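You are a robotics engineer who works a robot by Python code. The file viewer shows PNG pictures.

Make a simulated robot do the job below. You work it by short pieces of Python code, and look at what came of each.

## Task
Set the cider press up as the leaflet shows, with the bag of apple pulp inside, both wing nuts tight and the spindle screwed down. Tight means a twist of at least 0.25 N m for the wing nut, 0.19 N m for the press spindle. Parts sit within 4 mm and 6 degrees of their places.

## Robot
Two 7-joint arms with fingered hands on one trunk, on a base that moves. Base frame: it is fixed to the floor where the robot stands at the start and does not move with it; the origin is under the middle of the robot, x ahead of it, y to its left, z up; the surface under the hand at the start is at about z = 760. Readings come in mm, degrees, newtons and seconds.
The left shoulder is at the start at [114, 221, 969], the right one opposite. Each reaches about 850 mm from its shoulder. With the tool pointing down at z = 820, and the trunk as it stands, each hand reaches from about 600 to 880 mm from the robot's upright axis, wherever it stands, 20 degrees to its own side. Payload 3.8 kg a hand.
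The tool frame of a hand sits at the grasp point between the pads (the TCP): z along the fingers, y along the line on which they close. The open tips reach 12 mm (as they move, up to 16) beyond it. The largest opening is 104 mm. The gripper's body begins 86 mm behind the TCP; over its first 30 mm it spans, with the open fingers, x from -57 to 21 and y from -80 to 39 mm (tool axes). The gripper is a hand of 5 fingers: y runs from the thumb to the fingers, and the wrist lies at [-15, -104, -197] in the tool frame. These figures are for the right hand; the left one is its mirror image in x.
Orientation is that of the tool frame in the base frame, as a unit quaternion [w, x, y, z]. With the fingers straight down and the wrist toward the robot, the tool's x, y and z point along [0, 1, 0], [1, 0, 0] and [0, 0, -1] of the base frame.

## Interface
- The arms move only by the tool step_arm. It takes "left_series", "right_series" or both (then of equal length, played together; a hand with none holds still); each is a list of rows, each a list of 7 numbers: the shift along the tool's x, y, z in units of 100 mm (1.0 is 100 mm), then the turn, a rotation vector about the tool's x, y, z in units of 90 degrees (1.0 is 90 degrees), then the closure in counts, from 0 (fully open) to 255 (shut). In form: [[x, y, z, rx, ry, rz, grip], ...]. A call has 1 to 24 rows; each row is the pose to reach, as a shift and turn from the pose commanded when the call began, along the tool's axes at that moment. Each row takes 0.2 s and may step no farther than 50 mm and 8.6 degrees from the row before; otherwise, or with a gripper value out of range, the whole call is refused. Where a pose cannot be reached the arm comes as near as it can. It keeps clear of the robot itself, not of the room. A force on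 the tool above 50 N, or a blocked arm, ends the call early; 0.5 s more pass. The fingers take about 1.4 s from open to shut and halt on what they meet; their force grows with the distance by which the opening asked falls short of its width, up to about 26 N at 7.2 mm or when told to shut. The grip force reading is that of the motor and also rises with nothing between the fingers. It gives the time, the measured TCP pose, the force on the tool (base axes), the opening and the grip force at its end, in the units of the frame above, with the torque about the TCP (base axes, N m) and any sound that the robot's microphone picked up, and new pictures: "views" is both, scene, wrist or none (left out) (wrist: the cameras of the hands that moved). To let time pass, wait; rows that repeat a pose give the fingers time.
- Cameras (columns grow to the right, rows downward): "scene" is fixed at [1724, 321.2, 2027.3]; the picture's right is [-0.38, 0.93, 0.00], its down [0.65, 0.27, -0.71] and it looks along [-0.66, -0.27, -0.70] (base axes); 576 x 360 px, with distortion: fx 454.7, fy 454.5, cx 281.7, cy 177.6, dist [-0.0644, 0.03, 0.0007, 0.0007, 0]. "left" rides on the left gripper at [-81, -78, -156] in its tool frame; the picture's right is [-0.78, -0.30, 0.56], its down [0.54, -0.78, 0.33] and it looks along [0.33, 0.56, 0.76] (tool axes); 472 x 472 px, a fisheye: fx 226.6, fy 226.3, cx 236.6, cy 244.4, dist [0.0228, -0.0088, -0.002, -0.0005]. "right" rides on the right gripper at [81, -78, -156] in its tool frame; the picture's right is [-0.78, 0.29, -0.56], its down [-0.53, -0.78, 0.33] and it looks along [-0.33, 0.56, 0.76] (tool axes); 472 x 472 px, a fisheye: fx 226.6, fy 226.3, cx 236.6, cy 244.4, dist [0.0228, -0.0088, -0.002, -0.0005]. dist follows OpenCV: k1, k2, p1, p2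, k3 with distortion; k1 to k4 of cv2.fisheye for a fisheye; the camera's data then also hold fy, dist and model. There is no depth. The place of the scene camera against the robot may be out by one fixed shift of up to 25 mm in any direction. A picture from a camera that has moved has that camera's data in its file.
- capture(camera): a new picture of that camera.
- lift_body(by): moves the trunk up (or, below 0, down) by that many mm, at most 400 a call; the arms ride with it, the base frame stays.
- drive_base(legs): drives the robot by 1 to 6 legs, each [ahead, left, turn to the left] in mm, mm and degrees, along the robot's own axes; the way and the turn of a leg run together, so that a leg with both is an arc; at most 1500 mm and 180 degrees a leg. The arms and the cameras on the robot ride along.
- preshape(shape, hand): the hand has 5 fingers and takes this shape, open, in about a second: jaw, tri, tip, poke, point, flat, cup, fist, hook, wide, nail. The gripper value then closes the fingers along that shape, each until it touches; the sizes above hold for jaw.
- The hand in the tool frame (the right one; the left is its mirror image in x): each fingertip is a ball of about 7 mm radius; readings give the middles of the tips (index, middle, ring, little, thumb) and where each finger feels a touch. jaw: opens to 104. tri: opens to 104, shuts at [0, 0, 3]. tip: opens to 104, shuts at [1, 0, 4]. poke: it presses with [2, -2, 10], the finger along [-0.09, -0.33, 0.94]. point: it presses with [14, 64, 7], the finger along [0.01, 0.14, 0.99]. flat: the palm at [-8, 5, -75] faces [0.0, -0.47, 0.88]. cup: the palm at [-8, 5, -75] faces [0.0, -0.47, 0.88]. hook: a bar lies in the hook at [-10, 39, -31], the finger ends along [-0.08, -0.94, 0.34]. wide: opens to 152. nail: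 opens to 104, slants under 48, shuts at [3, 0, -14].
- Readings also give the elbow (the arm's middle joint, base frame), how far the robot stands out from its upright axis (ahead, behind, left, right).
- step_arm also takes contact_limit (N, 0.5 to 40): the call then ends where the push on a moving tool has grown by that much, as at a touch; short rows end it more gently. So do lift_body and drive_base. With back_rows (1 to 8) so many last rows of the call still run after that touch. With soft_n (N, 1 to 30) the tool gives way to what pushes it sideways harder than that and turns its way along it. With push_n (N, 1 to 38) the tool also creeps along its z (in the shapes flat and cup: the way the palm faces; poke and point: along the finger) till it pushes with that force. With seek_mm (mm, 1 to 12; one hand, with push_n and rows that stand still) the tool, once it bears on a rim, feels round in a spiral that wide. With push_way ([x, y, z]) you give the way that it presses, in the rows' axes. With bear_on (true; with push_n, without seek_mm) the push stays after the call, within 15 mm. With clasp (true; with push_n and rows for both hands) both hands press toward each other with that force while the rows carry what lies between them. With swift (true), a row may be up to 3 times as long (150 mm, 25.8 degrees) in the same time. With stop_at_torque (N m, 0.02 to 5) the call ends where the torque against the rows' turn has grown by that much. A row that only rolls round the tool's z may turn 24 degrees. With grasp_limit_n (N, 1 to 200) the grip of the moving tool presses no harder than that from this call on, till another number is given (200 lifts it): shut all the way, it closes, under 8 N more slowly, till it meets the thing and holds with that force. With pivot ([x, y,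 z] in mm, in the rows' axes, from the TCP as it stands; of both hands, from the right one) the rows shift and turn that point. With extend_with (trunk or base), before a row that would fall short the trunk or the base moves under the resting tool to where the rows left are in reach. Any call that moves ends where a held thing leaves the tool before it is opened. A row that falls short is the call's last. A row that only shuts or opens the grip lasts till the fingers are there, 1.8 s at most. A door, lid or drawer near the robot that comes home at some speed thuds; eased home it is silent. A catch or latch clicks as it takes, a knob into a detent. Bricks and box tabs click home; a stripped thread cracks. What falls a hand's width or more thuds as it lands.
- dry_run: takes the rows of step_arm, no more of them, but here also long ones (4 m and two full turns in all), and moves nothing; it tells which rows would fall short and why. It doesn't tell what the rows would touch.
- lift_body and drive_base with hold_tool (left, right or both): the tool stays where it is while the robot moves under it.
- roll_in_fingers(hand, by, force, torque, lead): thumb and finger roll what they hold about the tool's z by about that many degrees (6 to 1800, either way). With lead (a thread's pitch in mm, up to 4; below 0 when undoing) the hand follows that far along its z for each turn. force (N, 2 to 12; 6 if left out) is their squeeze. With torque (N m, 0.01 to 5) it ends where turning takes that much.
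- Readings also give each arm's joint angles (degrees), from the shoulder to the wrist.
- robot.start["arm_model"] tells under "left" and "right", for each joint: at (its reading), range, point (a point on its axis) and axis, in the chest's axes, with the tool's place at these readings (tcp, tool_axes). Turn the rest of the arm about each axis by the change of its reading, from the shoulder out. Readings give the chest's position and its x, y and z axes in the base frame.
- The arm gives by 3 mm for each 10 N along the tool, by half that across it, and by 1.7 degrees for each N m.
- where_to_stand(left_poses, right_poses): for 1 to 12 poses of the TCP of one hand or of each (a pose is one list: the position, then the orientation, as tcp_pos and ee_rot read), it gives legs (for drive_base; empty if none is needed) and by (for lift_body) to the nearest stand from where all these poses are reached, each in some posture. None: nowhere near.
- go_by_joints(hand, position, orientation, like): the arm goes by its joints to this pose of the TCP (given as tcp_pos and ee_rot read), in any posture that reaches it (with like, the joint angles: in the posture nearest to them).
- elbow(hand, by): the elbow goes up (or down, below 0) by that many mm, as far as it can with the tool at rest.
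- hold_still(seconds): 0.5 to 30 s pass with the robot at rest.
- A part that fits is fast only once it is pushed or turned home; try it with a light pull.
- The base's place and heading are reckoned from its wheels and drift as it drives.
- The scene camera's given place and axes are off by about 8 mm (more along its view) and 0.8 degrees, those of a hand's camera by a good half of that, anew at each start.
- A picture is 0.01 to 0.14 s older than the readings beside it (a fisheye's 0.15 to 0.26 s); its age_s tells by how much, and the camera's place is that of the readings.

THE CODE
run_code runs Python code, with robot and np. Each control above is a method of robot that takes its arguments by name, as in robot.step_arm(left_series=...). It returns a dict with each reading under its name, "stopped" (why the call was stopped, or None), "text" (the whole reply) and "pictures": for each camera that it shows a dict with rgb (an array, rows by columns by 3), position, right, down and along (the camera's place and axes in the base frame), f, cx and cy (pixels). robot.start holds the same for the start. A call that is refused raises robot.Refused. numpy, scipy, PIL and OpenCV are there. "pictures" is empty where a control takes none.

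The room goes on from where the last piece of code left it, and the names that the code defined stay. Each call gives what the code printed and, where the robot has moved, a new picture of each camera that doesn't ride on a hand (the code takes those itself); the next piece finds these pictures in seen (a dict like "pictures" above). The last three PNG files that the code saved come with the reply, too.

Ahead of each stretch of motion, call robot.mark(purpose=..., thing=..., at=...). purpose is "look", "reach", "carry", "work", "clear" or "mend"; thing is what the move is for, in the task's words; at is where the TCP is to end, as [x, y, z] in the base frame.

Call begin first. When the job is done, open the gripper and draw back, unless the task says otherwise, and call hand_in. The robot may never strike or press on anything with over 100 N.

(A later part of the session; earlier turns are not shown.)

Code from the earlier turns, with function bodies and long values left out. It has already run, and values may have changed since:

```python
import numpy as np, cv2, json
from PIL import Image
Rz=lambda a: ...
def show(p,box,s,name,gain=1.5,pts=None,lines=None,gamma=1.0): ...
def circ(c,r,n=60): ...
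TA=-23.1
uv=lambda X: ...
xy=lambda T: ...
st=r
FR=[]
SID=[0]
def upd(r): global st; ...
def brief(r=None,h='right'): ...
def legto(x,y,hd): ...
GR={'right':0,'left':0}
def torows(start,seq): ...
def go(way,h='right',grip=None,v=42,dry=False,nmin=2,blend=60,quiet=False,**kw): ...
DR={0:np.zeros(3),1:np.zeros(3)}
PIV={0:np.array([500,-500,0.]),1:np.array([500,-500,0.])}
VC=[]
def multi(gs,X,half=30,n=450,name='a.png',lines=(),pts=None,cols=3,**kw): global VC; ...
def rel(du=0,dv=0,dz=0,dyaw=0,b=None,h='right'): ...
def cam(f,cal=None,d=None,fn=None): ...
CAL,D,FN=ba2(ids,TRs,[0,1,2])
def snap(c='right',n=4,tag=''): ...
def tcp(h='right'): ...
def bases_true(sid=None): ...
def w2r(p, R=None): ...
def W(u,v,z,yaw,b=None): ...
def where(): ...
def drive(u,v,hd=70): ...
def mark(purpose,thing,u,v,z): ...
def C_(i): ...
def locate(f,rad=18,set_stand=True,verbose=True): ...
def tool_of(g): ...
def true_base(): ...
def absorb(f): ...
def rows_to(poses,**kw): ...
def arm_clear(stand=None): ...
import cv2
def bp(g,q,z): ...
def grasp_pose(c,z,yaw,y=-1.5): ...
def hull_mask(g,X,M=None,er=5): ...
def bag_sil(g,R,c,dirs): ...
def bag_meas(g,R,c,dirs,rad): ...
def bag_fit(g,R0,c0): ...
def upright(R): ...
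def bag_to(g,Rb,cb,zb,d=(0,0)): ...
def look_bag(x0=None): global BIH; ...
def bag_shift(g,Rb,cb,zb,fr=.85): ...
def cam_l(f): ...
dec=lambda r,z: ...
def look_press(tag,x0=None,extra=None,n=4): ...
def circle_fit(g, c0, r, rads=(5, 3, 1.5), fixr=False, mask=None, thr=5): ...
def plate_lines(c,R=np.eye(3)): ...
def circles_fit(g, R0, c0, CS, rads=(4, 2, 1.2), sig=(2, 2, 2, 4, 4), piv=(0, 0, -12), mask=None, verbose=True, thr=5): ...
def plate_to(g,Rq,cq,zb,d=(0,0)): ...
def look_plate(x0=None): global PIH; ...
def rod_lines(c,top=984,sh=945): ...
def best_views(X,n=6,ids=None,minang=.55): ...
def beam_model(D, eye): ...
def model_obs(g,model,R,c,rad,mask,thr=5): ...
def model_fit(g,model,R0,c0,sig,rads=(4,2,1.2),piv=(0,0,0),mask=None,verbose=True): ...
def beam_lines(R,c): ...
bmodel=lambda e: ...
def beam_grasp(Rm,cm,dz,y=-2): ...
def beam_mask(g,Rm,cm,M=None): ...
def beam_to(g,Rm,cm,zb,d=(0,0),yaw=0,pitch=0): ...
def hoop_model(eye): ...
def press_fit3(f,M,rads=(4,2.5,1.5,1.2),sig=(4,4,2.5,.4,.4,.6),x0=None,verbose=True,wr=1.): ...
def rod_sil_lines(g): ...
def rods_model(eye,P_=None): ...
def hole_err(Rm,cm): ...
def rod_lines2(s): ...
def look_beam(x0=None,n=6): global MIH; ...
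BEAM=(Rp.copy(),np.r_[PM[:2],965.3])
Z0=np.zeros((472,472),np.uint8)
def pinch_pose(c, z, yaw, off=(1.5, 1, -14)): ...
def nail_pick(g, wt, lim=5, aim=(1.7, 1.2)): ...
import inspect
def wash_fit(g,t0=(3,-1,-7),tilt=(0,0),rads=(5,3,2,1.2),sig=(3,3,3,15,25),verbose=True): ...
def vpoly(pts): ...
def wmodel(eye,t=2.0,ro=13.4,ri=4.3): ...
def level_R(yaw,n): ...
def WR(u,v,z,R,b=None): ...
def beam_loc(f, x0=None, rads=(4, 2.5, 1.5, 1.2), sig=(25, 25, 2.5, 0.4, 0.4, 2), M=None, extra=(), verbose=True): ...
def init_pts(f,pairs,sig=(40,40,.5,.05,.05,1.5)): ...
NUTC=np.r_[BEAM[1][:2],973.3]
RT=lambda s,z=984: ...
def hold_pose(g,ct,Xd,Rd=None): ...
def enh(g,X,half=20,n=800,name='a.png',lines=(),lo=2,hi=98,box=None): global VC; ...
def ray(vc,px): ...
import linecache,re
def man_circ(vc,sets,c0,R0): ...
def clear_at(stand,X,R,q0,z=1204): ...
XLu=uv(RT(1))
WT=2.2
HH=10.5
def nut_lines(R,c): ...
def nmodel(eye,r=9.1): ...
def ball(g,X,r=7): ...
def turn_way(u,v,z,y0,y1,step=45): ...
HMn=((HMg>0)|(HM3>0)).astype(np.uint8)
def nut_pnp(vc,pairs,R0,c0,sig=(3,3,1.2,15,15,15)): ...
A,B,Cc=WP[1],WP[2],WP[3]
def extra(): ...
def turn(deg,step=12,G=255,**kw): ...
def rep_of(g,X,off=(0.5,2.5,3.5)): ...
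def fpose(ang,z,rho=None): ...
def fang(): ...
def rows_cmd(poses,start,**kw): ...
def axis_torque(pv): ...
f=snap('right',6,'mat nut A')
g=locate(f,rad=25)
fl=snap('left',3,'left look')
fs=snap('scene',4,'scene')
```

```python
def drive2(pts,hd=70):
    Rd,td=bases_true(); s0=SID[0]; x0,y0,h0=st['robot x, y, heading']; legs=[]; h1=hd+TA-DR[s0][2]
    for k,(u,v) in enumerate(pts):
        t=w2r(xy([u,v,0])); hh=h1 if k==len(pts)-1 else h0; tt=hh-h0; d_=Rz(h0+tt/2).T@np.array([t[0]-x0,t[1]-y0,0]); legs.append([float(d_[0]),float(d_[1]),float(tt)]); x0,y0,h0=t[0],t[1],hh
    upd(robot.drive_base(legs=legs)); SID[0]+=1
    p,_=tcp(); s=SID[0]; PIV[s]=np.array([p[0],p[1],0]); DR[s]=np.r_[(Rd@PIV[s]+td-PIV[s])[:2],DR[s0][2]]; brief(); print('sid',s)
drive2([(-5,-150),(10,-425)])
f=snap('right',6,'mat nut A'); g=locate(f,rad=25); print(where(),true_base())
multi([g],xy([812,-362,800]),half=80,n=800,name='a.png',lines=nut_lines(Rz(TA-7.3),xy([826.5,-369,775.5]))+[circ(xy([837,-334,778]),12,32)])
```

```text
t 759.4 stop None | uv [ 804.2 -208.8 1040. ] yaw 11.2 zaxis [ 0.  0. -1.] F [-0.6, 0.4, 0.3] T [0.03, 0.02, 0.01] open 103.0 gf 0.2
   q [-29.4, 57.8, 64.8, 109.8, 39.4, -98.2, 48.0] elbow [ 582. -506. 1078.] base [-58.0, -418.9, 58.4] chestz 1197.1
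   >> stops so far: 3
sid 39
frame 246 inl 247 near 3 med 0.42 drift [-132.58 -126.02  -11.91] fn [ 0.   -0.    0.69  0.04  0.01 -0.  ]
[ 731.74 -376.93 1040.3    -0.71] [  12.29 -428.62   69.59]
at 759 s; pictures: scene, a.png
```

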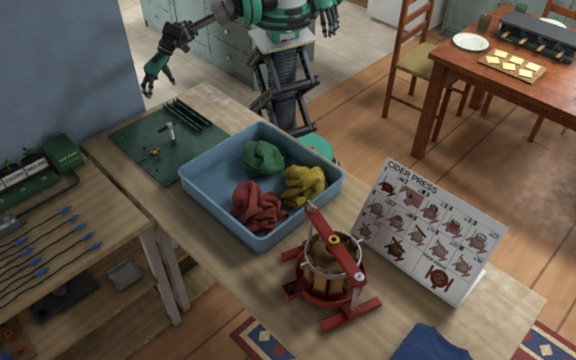

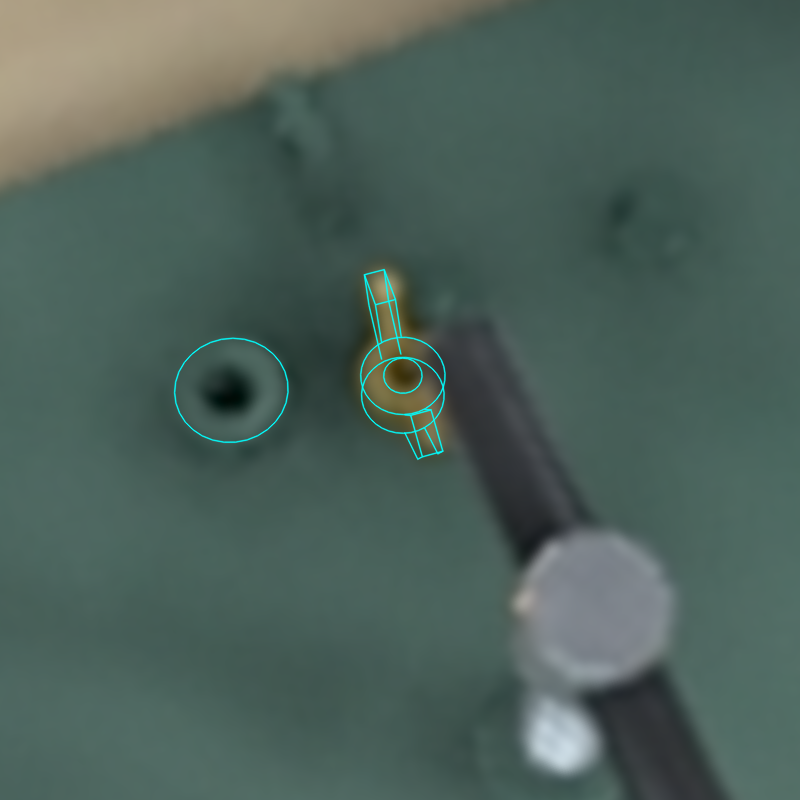

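```python
way=[W(832,-372,975,68,40),W(833,-372,900,73),W(831,-372,818,73)]
r=robot.dry_run(right_series=torows(tcp(),[(p[0],p[1],190) for p in [W(780,-374,1010,35)]+way+[W(827,-372,778,73)]])); print(r['text'].split('\nright fingertips')[0])
```

```text
every row is in reach
at 759 s; pictures: scene
```

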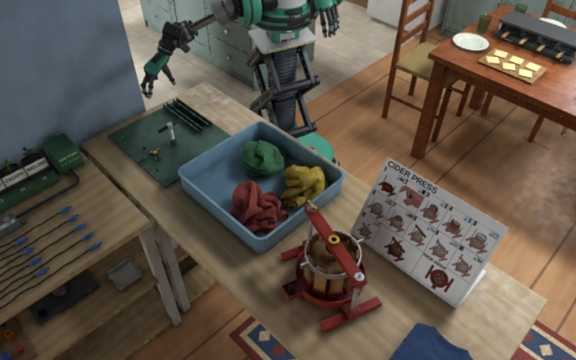

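```python
go(way,v=36,grip=190)
f=snap('right',8,'hover nut A'); g=cam(f); tp,tR=tool_of(g); tips=np.array(st['right_fingertips'])[[0,1,4]]; print(where(),tips)
multi([g],xy([826.5,-369,785]),half=55,n=900,name='a.png',lines=nut_lines(Rz(TA-7.3),xy([826.5,-369,775.5]))+[circ(xy([837,-334,778]),12,32)],gain=1.6)
show(g,(0,0,472,472),2,'b.png',gain=1.3);
```

```text
t 763.9 stop None | uv [ 900.2 -188.7  824.1] yaw 84.9 zaxis [ 0.  0. -1.] F [-0.1, 0.4, -0.6] T [-0.02, 0.0, -0.02] open 24.6 gf 0.1
   q [4.0, 66.4, 19.3, 37.8, 96.7, -64.3, -68.5] elbow [ 605. -417. 1082.] base [-58.0, -418.8, 58.4] chestz 1194.6
   >> right joints allow a turn about the tool's z of: [90.0, 0.0]
   >> stops so far: 3
[ 830.31 -375.07  823.27   72.88] [[  9.9  21.3   3.8]
 [ -8.8  20.5   3.8]
 [  0.2 -20.8   2.8]]
at 764 s; pictures: scene, a.png, b.png
```

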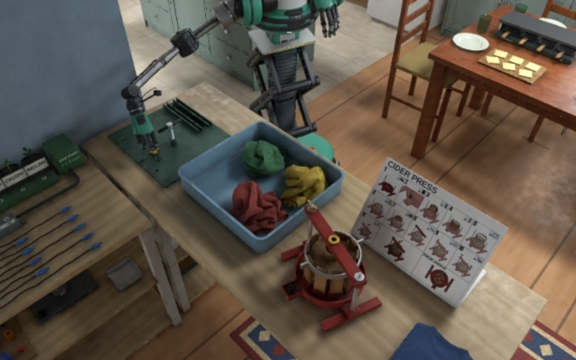

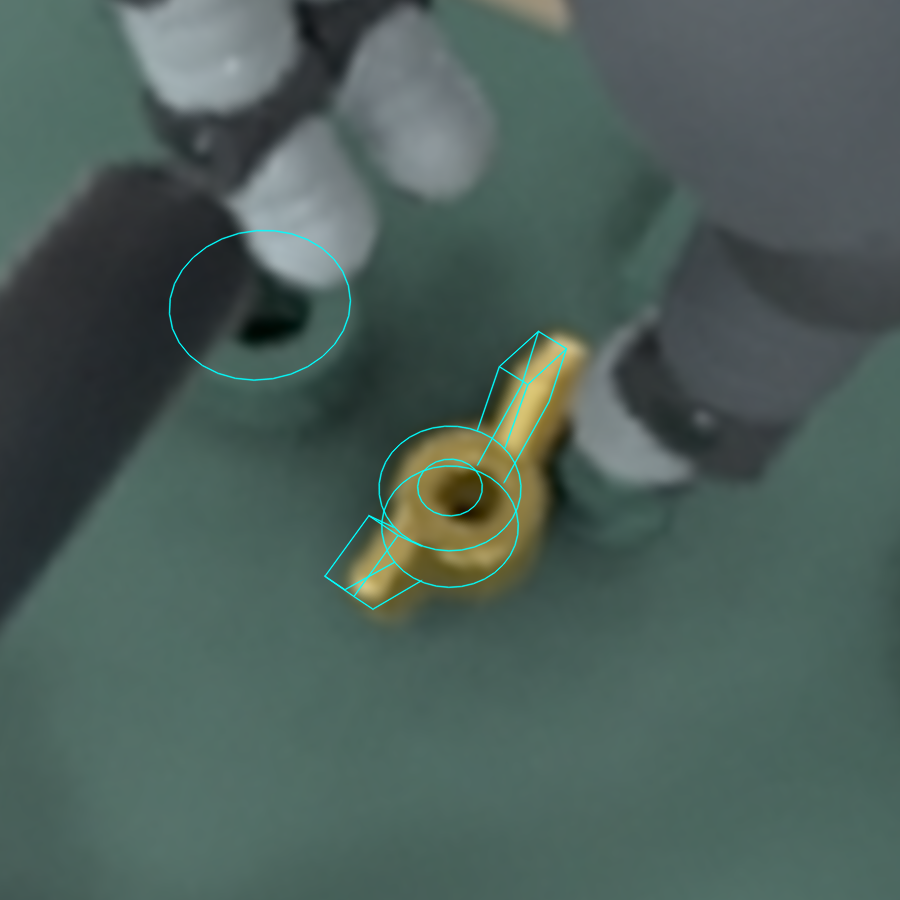

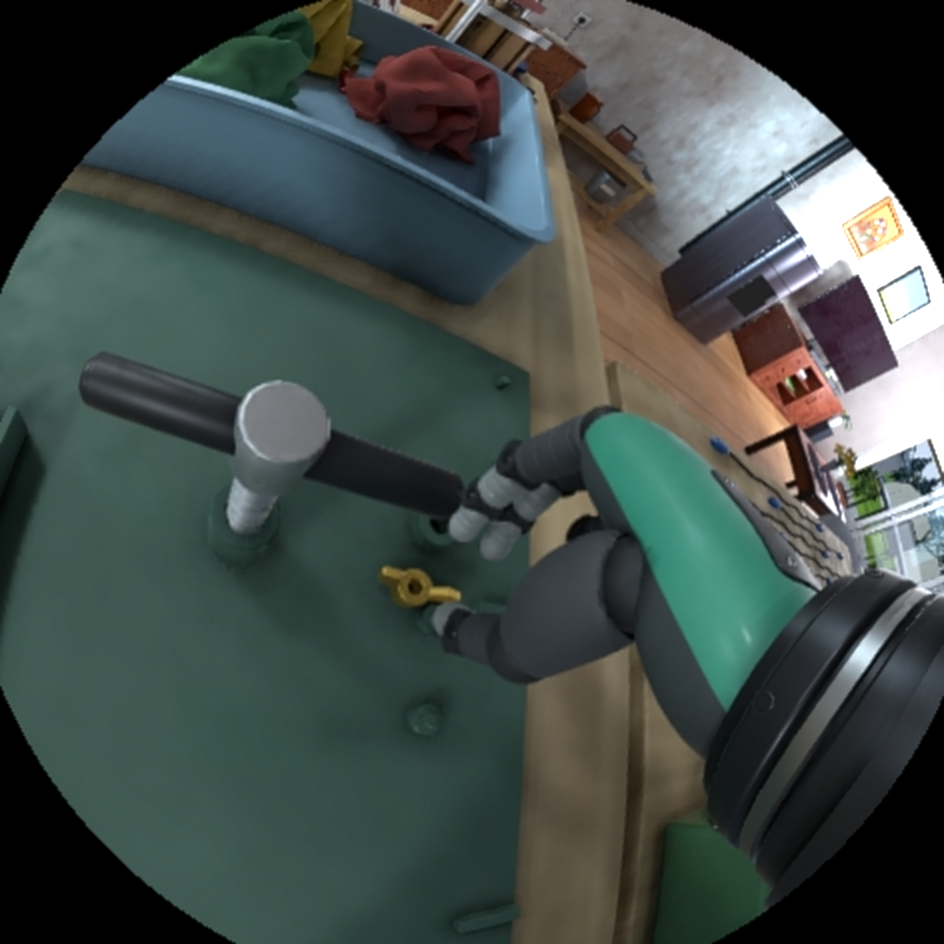

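```python
c0=bp(VC[0],(466,495),776)
Rn,cn,s_=model_fit(g,nmodel,Rz(TA-7.3),c0,(3,3,.01,.01,.01,5),rads=(2.5,1.5,1.2),mask=Z0)
Rn2,cn2,s_=model_fit(g,nmodel,Rn,cn,(5,5,8,.01,.01,5),rads=(1.5,1.2),mask=Z0)
for R_,c_ in ((Rn,cn),(Rn2,cn2)): print(uv(c_),tR.T@(c_-tp),np.degrees(np.arctan2(R_[1,0],R_[0,0]))-TA)
ring=bp(VC[0],(272,318),778.5); print('ring',uv(ring),tR.T@(ring-tp),tR.T@(ring-cn))
for px in ((462,497),): print('handle end',[ (z,(tR.T@(bp(g,np.array(px)/2,z)-cn)).round(1)) for z in (865,869)])
multi([g],cn+[0,0,5],half=40,n=800,name='a.png',lines=nut_lines(Rn,cn)+[circ(ring,12,32),circ(ring,5,32),circ(ring-[0,0,13],12,32)],gain=2)
```

```text
fit [ 0.49 -0.06  0.   -0.   -0.    0.55] n 148 med 0.27 score 74.6
fit [-2.1  -1.56  4.65 -0.    0.   -0.12] n 148 med 0.21 score 74.3
[ 826.74 -371.65  776.  ] [ 4.43  1.95 47.28] -6.748091395489904
[ 824.47 -372.95  780.65] [ 6.21  0.06 42.62] -6.8693256430363085
ring [ 835.52 -336.96  778.5 ] [ 6.25 37.7  44.98] [ 1.82 35.75 -2.3 ]
handle end [(865, array([ 30.1,   0.5, -89. ])), (869, array([ 31.8,  -2.2, -93. ]))]
at 764 s; pictures: a.png
```

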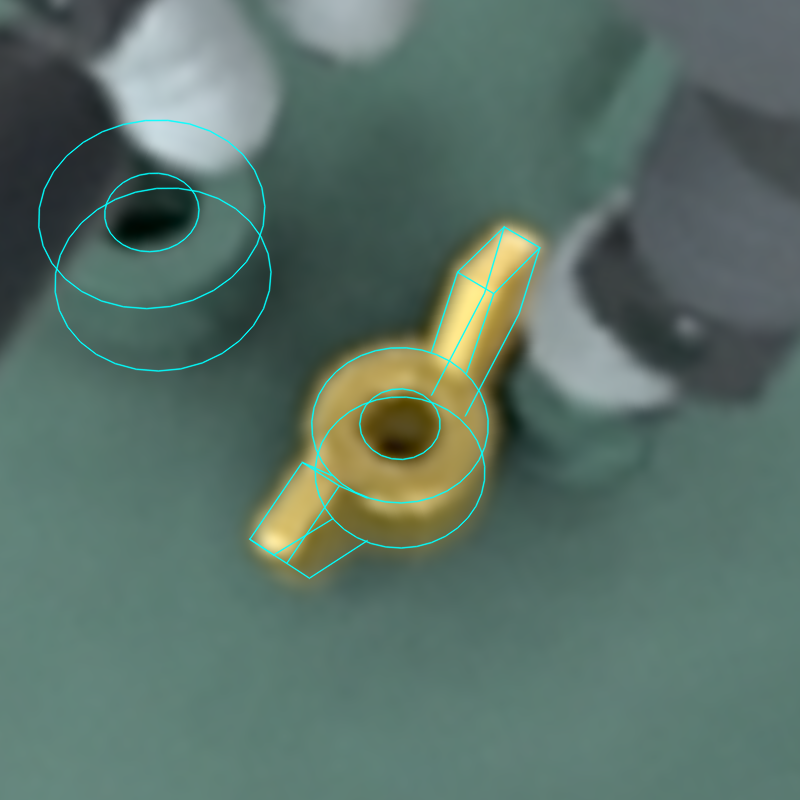

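```python
G=GR['right']; dx,dy=4.7,-6.0
upd(robot.step_arm(right_series=[[dx*a/100,dy*a/100,z/100,0,0,0,G] for a,z in ((.6,5),(1,15),(1,23),(1,27))],contact_limit=3)); print(st['stopped'],st['right_force'],st['right_tcp_pos'],st.get('right_touch'))
f=snap('right',8,'nut A nearly down'); g=cam(f); tp,tR=tool_of(g)
Rn,cn,s_=model_fit(g,nmodel,Rn,cn,(4,4,3,.01,.01,3),rads=(4,2,1.2),mask=Z0); print(uv(cn),tR.T@(cn-tp),where())
tips=np.array(st['right_fingertips'])[[0,1,4]]; print(tips)
multi([g],tp+tR@[0,8,12],half=40,n=800,name='a.png',lines=nut_lines(Rn,cn)+[ball(g,tp+tR@(t+[0,2.5,3.5])) for t in tips]+[circ(cn+tR@[1.8,35.7,-2.5],12,32)],gain=1.8)
show(g,(100,180,340,380),4,'b.png',gain=1.5);
```

```text
None [-0.4, 0.4, 0.6] [748.3, -527.9, 796.1] None
fit [-3.08  1.34  1.44 -0.    0.   -0.05] n 146 med 0.18 score 82.6
[ 823.83 -369.96  777.44] [ 3.17  5.86 17.59] [ 825.15 -376.61  794.99   72.96]
[[  9.9  21.3   3.8]
 [ -8.8  20.5   3.8]
 [  0.2 -20.8   2.8]]
at 766 s; pictures: scene, a.png, b.png
```

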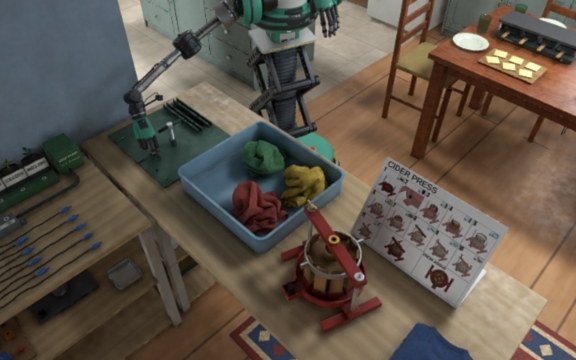

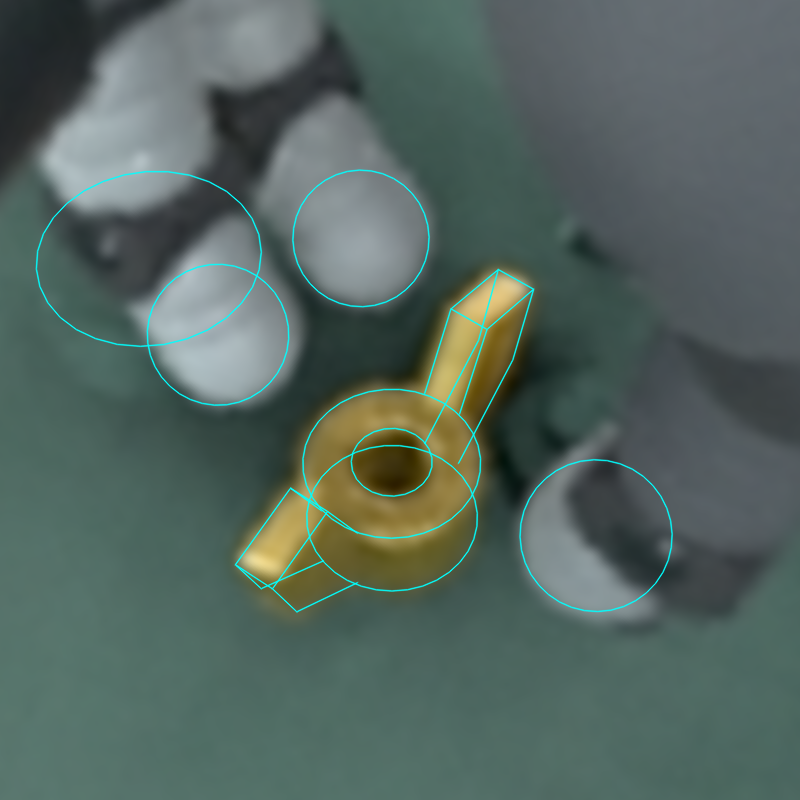

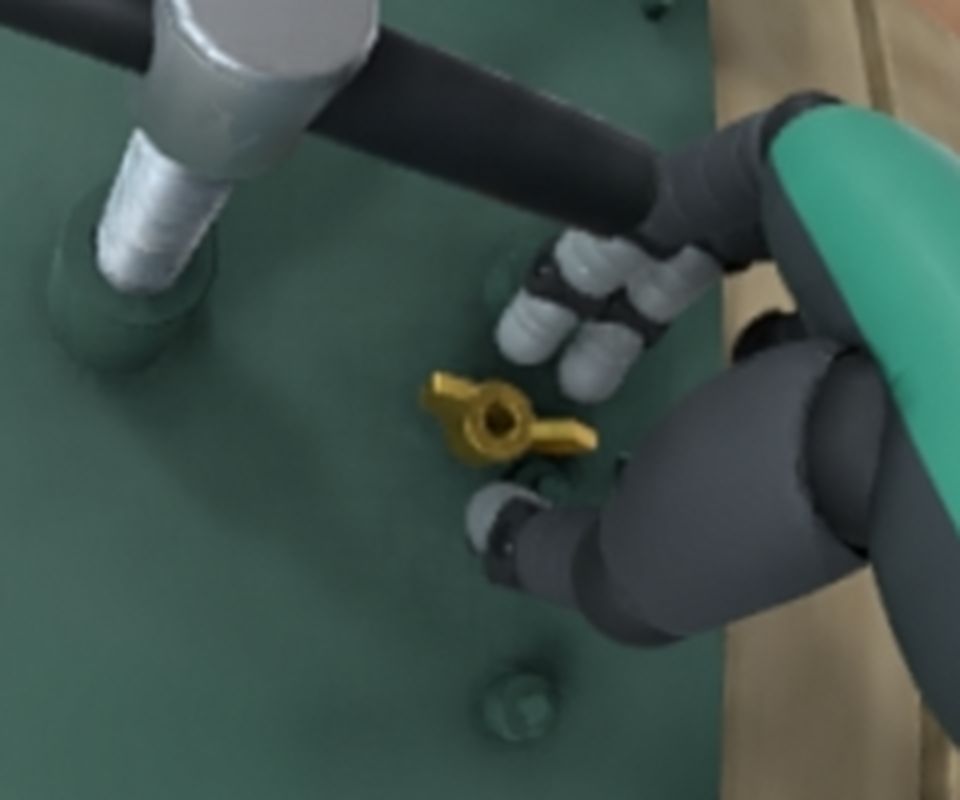

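```python
upd(robot.step_arm(right_series=[[2.4*a/100,-1.2*a/100,z/100,0,0,0,G] for a,z in ((.8,1),(1,4),(1,7),(1,9))],contact_limit=3)); print(st['stopped'],st['right_force'],st['right_tcp_pos'],st.get('right_touch'))
if not st['stopped']:
    upd(robot.step_arm(right_series=[[0,0,0,0,0,0,G]]*4,push_n=2)); print(st['stopped'],st['right_force'],st['right_tcp_pos'],st.get('right_touch'))
f=snap('right',8,'nut A down'); g=cam(f); tp,tR=tool_of(g)
Rn,cn,s_=model_fit(g,nmodel,Rn,cn,(4,4,3,.01,.01,3),rads=(4,2,1.2),mask=Z0); print(uv(cn),tR.T@(cn-tp),where())
tips=np.array(st['right_fingertips'])[[0,1,4]]; print(tips)
multi([g],tp+tR@[0,8,8],half=36,n=700,name='a.png',lines=nut_lines(Rn,cn)+[ball(g,tp+tR@(t+[0,2.5,3.5])) for t in tips],gain=1.8)
```

```text
None [-0.1, 0.1, -0.3] [747.2, -528.5, 785.0] None
None [0.2, -0.5, -0.1] [746.4, -527.2, 783.6] None
fit [ 1.07  0.96 -1.35 -0.   -0.   -1.47] n 91 med 0.37 score 30.0
[ 825.01 -369.12  776.09] [-0.59 11.47  7.14] [ 821.08 -379.96  783.17   72.94]
[[  9.9  21.3   3.8]
 [ -8.8  20.5   3.8]
 [  0.2 -20.8   2.8]]
at 768 s; pictures: scene, a.png
```

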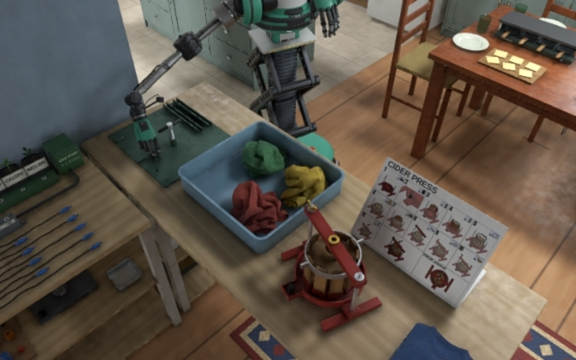

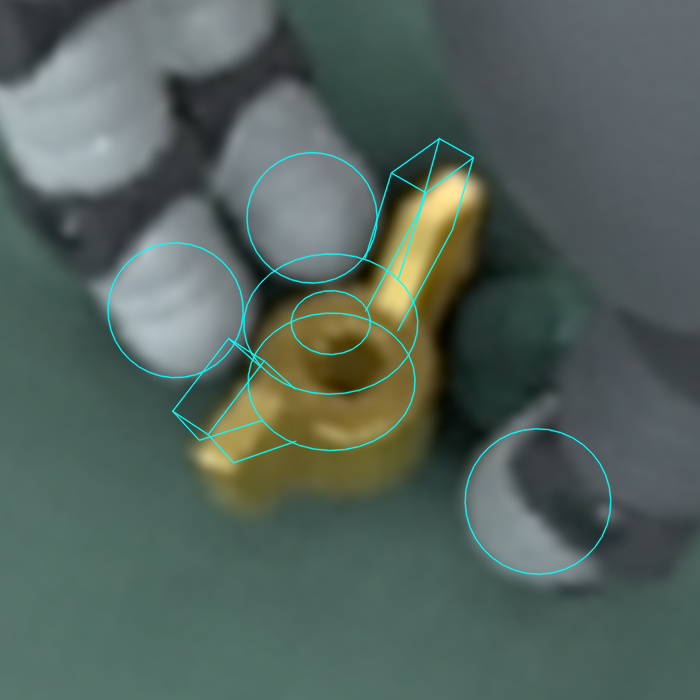

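```python
c0=bp(VC[0],(347,362),776.5)
Rn,cn,s_=model_fit(g,nmodel,Rz(TA-7),c0,(3,3,3,.01,.01,5),rads=(2,1.5,1.2),mask=Z0); print(uv(cn),tR.T@(cn-tp),np.degrees(np.arctan2(Rn[1,0],Rn[0,0]))-TA)
print([ (FR[i]['tp'].round(1),FR[i]['tag']) for i in (-3,-2,-1)])
multi([g],tp+tR@[0,8,8],half=36,n=700,name='a.png',lines=nut_lines(Rn,cn)+[ball(g,tp+tR@(t+[0,2.5,3.5])) for t in tips],gain=1.8)
g1=cam(FR[-2]); multi([g1,g],xy([825,-380,772]),half=70,n=700,name='b.png',gain=2,cols=2)
```

```text
fit [-0.28  0.07  0.41 -0.    0.    0.37] n 143 med 0.19 score 78.4
[ 820.86 -373.15  776.91] [2.2  6.42 6.29] -6.629189789209729
[(array([ 754.9, -525.1,  823.3]), 'hover nut A'), (array([ 749.5, -525.6,  795. ]), 'nut A nearly down'), (array([ 744.9, -528.1,  783.2]), 'nut A down')]
at 768 s; pictures: a.png, b.png
```

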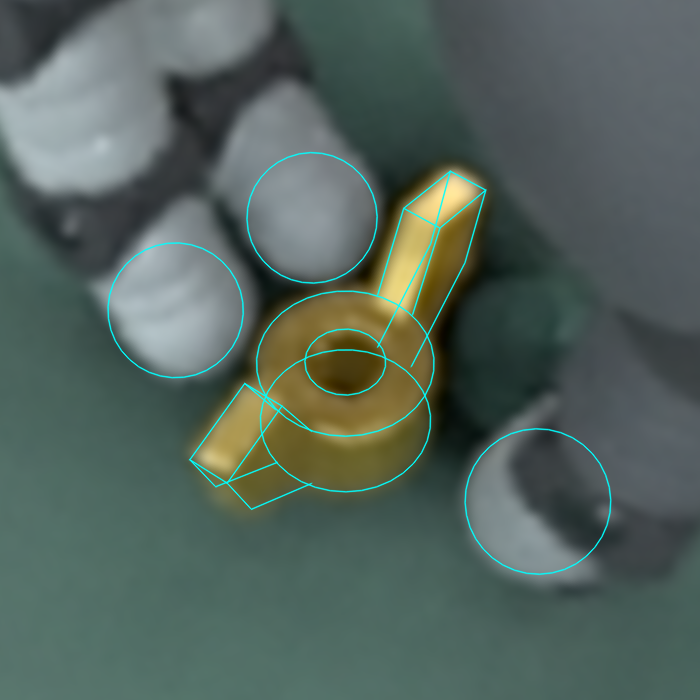

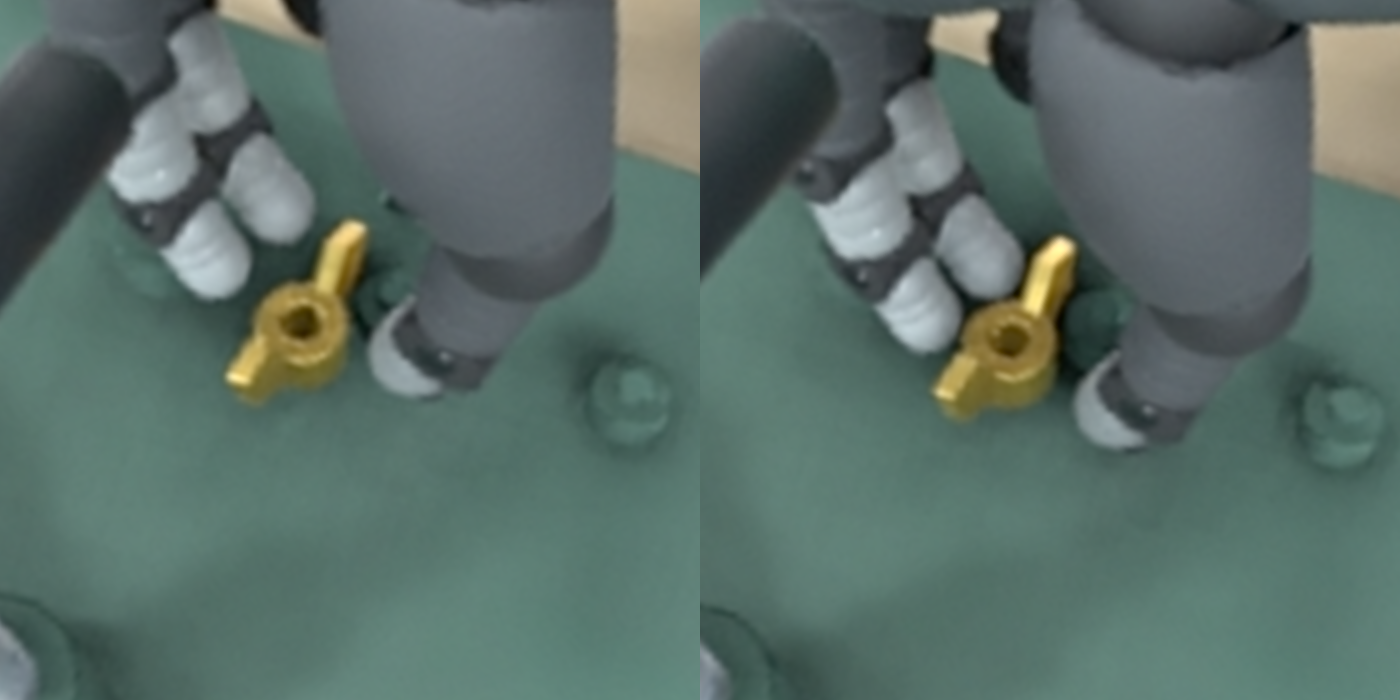

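```python
upd(robot.step_arm(right_series=[[0.006,0.004,0.005,0,0,0,200],[.012,.015,.005,0,0,0,220]]+[[.014,.022,.005,0,0,0,255]]*5,push_n=2,grasp_limit_n=8)); GR['right']=255; brief(); print(st['right_fingertips'])
mark('carry','wing nut',814,655,990)
p,R_=tcp(); aw=-R_[:,0]; rows_to([(p+[0,0,z]+aw*s,R_) for z,s in ((6,0),(16,1),(30,4))]); print(st['right_opening'],st.get('right_touch'))
f=snap('right',8,'nut A lifted'); g=cam(f); tp,tR=tool_of(g)
Rn,cn,s_=model_fit(g,nmodel,Rn,tp+tR@[0.3,4,5.4],(4,4,2,8,8,8),rads=(4,2,1.2),mask=Z0); print(tR.T@(cn-tp),tR.T@Rn[:,2],tR.T@Rn[:,0])
multi([g],tp+tR@[0,0,8],half=32,n=700,name='a.png',lines=nut_lines(Rn,cn),gain=1.6); multi([g],tp+tR@[0,0,8],half=32,n=700,name='b.png',gain=1.6)
```

```text
t 770.6 stop None | uv [ 892.4 -191.6  781.2] yaw 84.9 zaxis [-0.  0. -1.] F [-0.6, -1.0, 1.5] T [0.0, 0.03, 0.02] open 12.0 gf 8.0
   q [12.1, 62.5, 14.2, 29.8, 95.1, -62.2, -75.2] elbow [ 601. -400. 1071.] base [-58.0, -418.8, 58.4] chestz 1197.8
   >> right_touch: [[6.1, 7.0, 4.0], [-4.5, 8.7, 2.4], -, -, [-0.9, -6.3, 2.2]]
   >> right joints allow a turn about the tool's z of: [30.0, 0.0]
   >> stops so far: 3
[[8.5, 12.5, 3.8], [-9.3, 13.0, 2.2], [-24.6, -4.5, -66.0], [-37.1, -6.1, -70.4], [0.2, -13.0, 1.9]]
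    None F [0.2, -0.6, 0.3] z 810.7 []
12.4 [[5.0, 8.2, 4.7], [-6.4, 8.5, 3.8], None, None, [-2.4, -6.5, 2.0]]
fit [ 2.03  0.31 -1.05 -3.14  1.54  6.68] n 141 med 0.28 score 49.9
[-1.64  4.67  6.45] [-0.01  0.06 -1.  ] [-0.96  0.29  0.03]
at 772 s; pictures: scene, a.png, b.png
```

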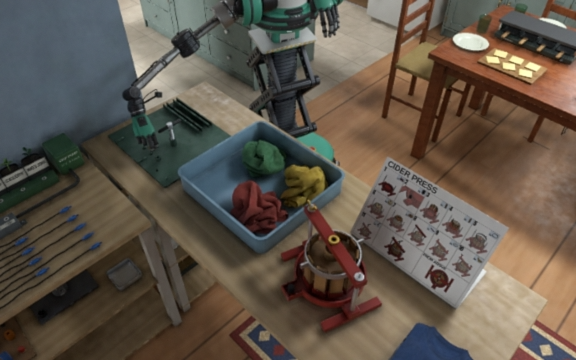

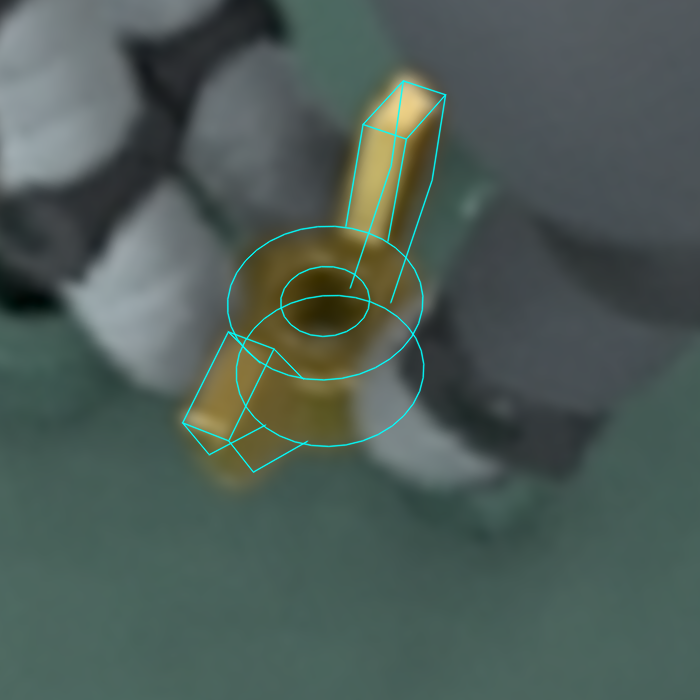

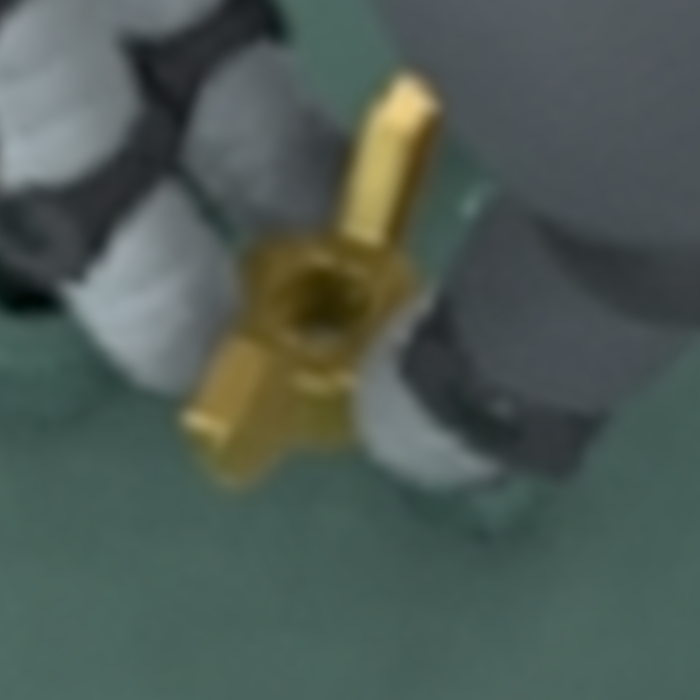

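```python
RnT2,cnT2=tR.T@Rn,tR.T@(cn-tp)
STL=(15,390); b=true_base(); u_,v_=b[0]+XLu[0]-STL[0],b[1]+XLu[1]-STL[1]
way=[rel(6,0,125,0,25),W(u_+8,v_-110,1030,68),W(u_,v_,1045,65)]
r=robot.dry_run(right_series=torows(tcp(),[(p[0],p[1],255) for p in way+[W(u_,v_,989,65)]+turn_way(u_,v_,989,65,-75,10)])); print(r['text'].split('\nright fingertips')[0])
go(way,v=40); print(st.get('right_touch')); arm_clear(STL)
```

```text
right hand would fall short: row 16, 17, 18 (row 16: the arm is stretched; short by 2.0 mm and 6.0 degrees; no clear posture reaches the last pose from here; it does with the base 71.0 mm ahead and -71.0 to the left; it does with the tool turned by [23.0, -20.0, 0.0] degrees about the base axes; with extend_with the robot looks for a place from which the rows are in reach)
t 774.4 stop None | uv [ 839.7   17.8 1045.8] yaw 76.8 zaxis [-0.   -0.01 -1.  ] F [-0.1, -0.5, 0.0] T [-0.01, 0.02, 0.02] open 12.8 gf 8.3
   q [-41.7, 113.8, 25.9, 47.7, 136.3, -51.6, -32.0] elbow [ 610. -327. 1264.] base [-58.0, -418.8, 58.4] chestz 1195.9
   >> right_touch: [[5.4, 6.8, 3.0], [-5.8, 8.8, 3.5], -, -, [-0.3, -7.4, 1.9]]
   >> right joints allow a turn about the tool's z of: [110.0, -20.0]
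   >> stops so far: 3
[[5.4, 6.8, 3.0], [-5.8, 8.8, 3.5], None, None, [-0.3, -7.4, 1.9]]
elbow [ 516.  368. 1264.] to leaflet 225 lowest over table 1237
at 774 s; pictures: scene
```

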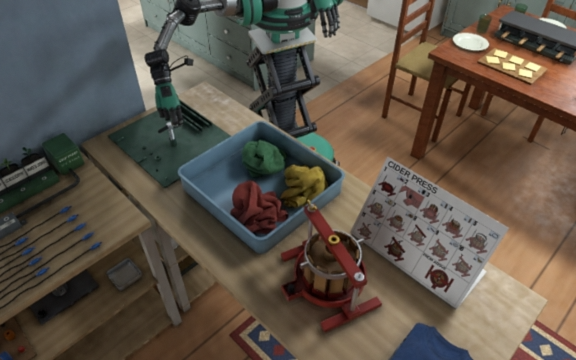

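```python
drive(32,405)
f=snap('right',6,'nutA over left rod'); g=cam(f)
show(g,(0,0,472,472),2,'b.png',gain=1.3,lines=rod_lines2(1)+beam_lines(*BEAM));
```

```text
t 781.5 stop None | uv [ 674.1  871.9 1049. ] yaw 78.2 zaxis [ 0.   -0.01 -1.  ] F [0.7, -0.1, -0.3] T [-0.01, 0.01, 0.0] open 12.9 gf 8.3
   q [-41.7, 113.8, 26.0, 47.7, 136.1, -51.6, -32.1] elbow [ 451.  520. 1263.] base [125.7, 416.9, 59.6] chestz 1202.0
   >> right_touch: [[4.8, 6.5, 2.7], [-5.7, 8.6, 2.9], -, -, [-2.3, -7.9, 1.7]]
   >> stops so far: 3
base [-47.94 432.79  82.7 ] sid 40
at 782 s; pictures: scene, b.png
```

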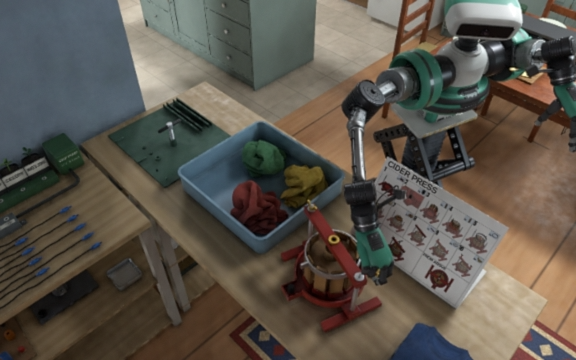

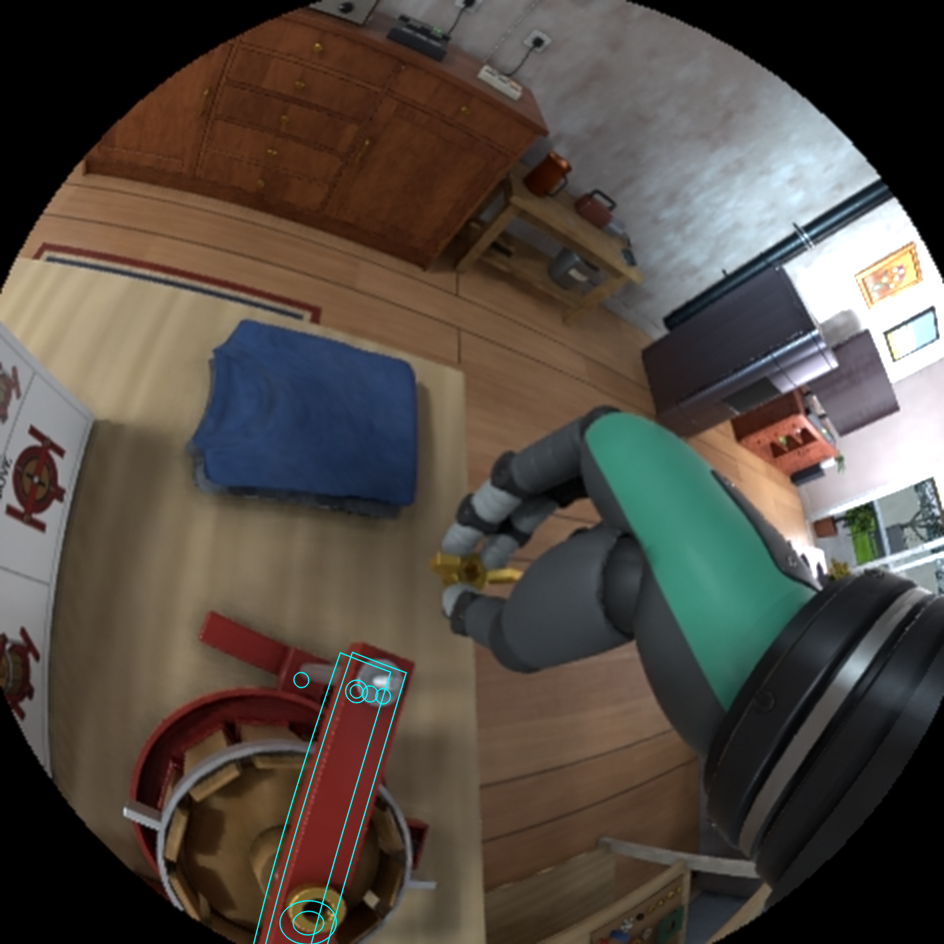

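```python
x0=init_pts(f,[(NUTC,(316/2,912/2)),(RT(1,966.5),(380/2,681/2))]); print(x0)
FN[f['i']]=beam_loc(f,x0,M=HMn); absorb(f); g=C_(f['i']); print(DR[SID[0]],FN[f['i']],true_base(),where())
tp,tR=tool_of(g)
multi([g,g],np.array([tp+tR@[0,0,8],RT(1,972)]),half=28,n=700,name='a.png',lines=nut_lines(tR@RnT2,tp+tR@cnT2)+[circ(RT(1,984),4,24),circ(RT(1,966.5),13.4,48)]+beam_lines(*BEAM),gain=1.4)
multi([g],tp+tR@[0,0,8],half=28,n=800,name='b.png',gain=1.5)
```

```text
[-7.17 -5.53 -0.02  0.    0.    0.2 ]
frame 251 fn [-10.82  -0.96   0.42  -0.9   -0.58   0.19] n [162, 46, 50] med 0.28
[  65.83 -209.68  -11.73] [ 0.    0.    0.42 -0.9  -0.58  0.  ] [ 20.7  421.65  70.97] [ 817.67  705.03 1049.16   66.49]
at 782 s; pictures: a.png, b.png
```

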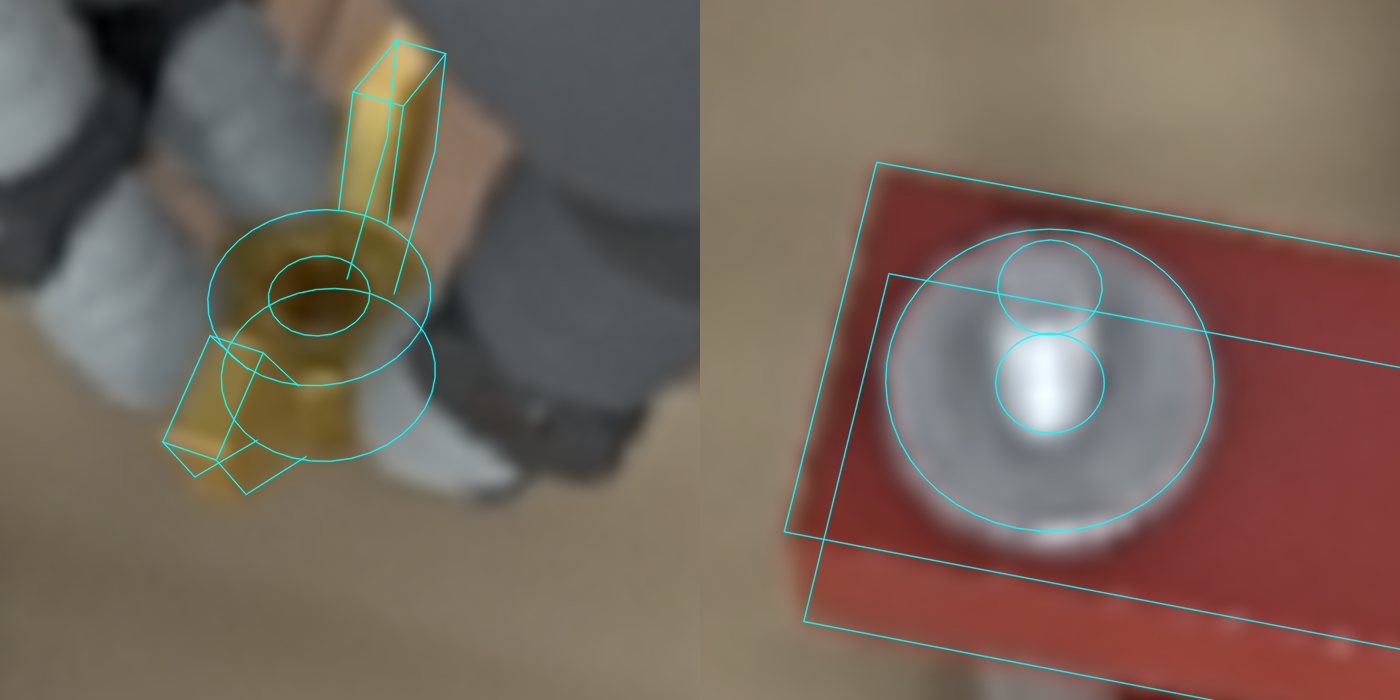

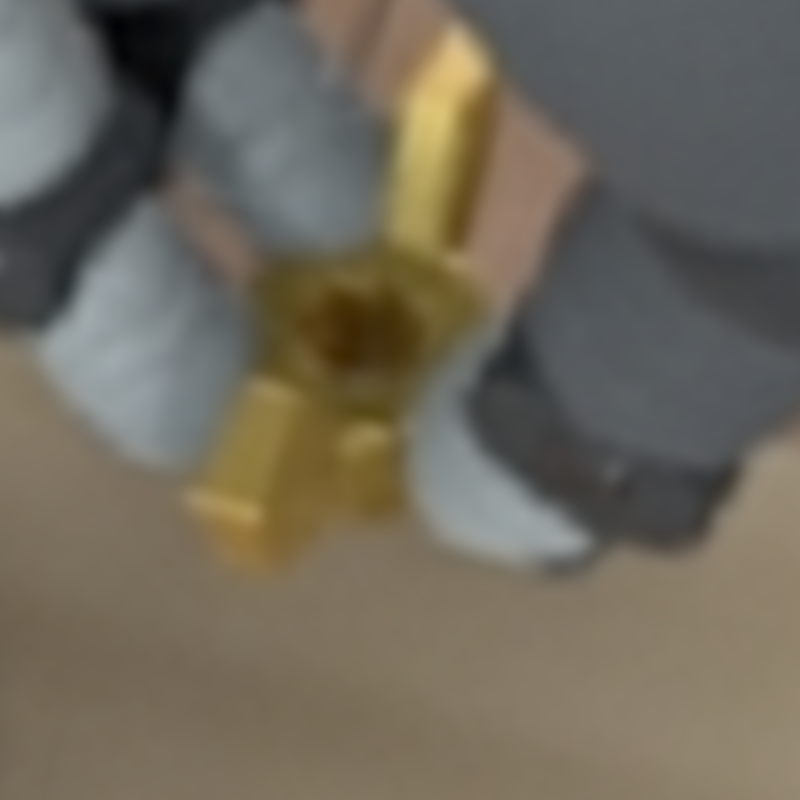

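```python
R0=tR@RnT2; ce=tR.T@(g['position']-tp); ct=cnT2+(ce-cnT2)*(5.2-cnT2[2])/(ce[2]-cnT2[2]); c0=tp+tR@ct
eye=R0.T@(g['position']-c0); sx=np.sign(eye[0]); sn=np.sign(eye[1]); eh=np.r_[eye[:2]/np.linalg.norm(eye[:2]),0]; print(eye)
pairs=[((sx*A[0],-sn*WT,A[1]),(250,380)),((sx*A[0],sn*WT,A[1]),(305,395)),((sx*B[0],sn*WT,B[1]),(255,520)),((sx*B[0],-sn*WT,B[1]),(189,497)),((sx*Cc[0],sn*WT,Cc[1]),(272,576)),((0,0,0),(362,330)),((-sx*A[0],-sn*WT,A[1]),(402,90)),((-sx*A[0],sn*WT,A[1]),(455,108)),((-sx*B[0],-sn*WT,B[1]),(453,25)),(eh*9+[0,0,-HH],(368,521)),(eh*9,(366,432))]
Rn,cn=nut_pnp(VC[0],pairs,R0,c0,sig=(3,3,.3,15,15,15)); RnT2,cnT2=tR.T@Rn,tR.T@(cn-tp); print('axis in tool',RnT2[:,2],'top',cnT2,'bottom',cnT2-HH*RnT2[:,2])
multi([g],tp+tR@[0,0,8],half=28,n=700,name='a.png',gain=1.5,lines=nut_lines(Rn,cn))
```

```text
[-106.98  -60.83  155.16]
rms px 5.5 x [ 0.8  0.5  0.1  4.7 -0.4  1.1]
axis in tool [-0.03 -0.02 -1.  ] top [-1.23  4.97  5.08] bottom [-0.91  5.14 15.58]
at 782 s; pictures: a.png
```

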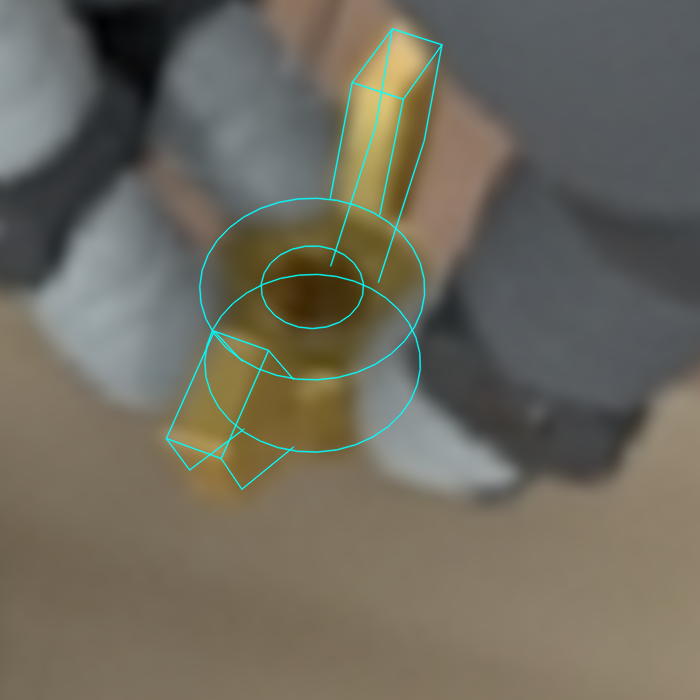

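```python
NB2=np.array([-.8,4.8,15.6]); Rd=level_R(66,np.array([-.015,0,-1.]))
go([hold_pose(g,NB2,RT(1,1008),Rd)+(14,),hold_pose(g,NB2,RT(1,990),Rd)],v=20)
f=snap('right',8,'nutA above rod'); FN[f['i']]=beam_loc(f,FN[f['i']-1],rads=(4,2,1.2),sig=(4,4,3,.4,.4,.6),M=HMn); g=C_(f['i']); tp,tR=tool_of(g); c=tp+tR@NB2; print(uv(c),uv(RT(1))); arm_clear()
multi([g],c,half=28,n=800,name='a.png',lines=nut_lines(tR@RnT2,tp+tR@cnT2)+[circ(RT(1,966.5),13.4,48),circ(RT(1,966.5),4,24)]+beam_lines(*BEAM),gain=1.3); multi([g],c,half=28,n=800,name='b.png',gain=1.3)
```

```text
t 783.8 stop None | uv [ 677.   820.2 1003. ] yaw 77.8 zaxis [ 0.  0. -1.] F [-0.4, 0.3, -0.5] T [-0.03, 0.01, -0.01] open 13.3 gf 8.0
   q [-22.5, 98.8, 16.3, 62.1, 118.7, -48.9, -27.3] elbow [ 468.  453. 1227.] base [125.7, 416.8, 59.6] chestz 1202.0
   >> right_touch: [[4.6, 6.9, 3.2], [-5.9, 9.1, 3.1], -, -, [-2.1, -7.0, 1.5]]
   >> right joints allow a turn about the tool's z of: [120.0, -30.0]
   >> stops so far: 3
frame 252 fn [ 0.4  -5.8  -1.31 -0.33 -0.62  0.12] n [160, 45, 32] med 0.21
[814.94 652.61 987.47] [814.23 655.31 984.  ]
elbow [ 528.  342. 1232.] to leaflet 209 lowest over table 1200
at 784 s; pictures: scene, a.png, b.png
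```

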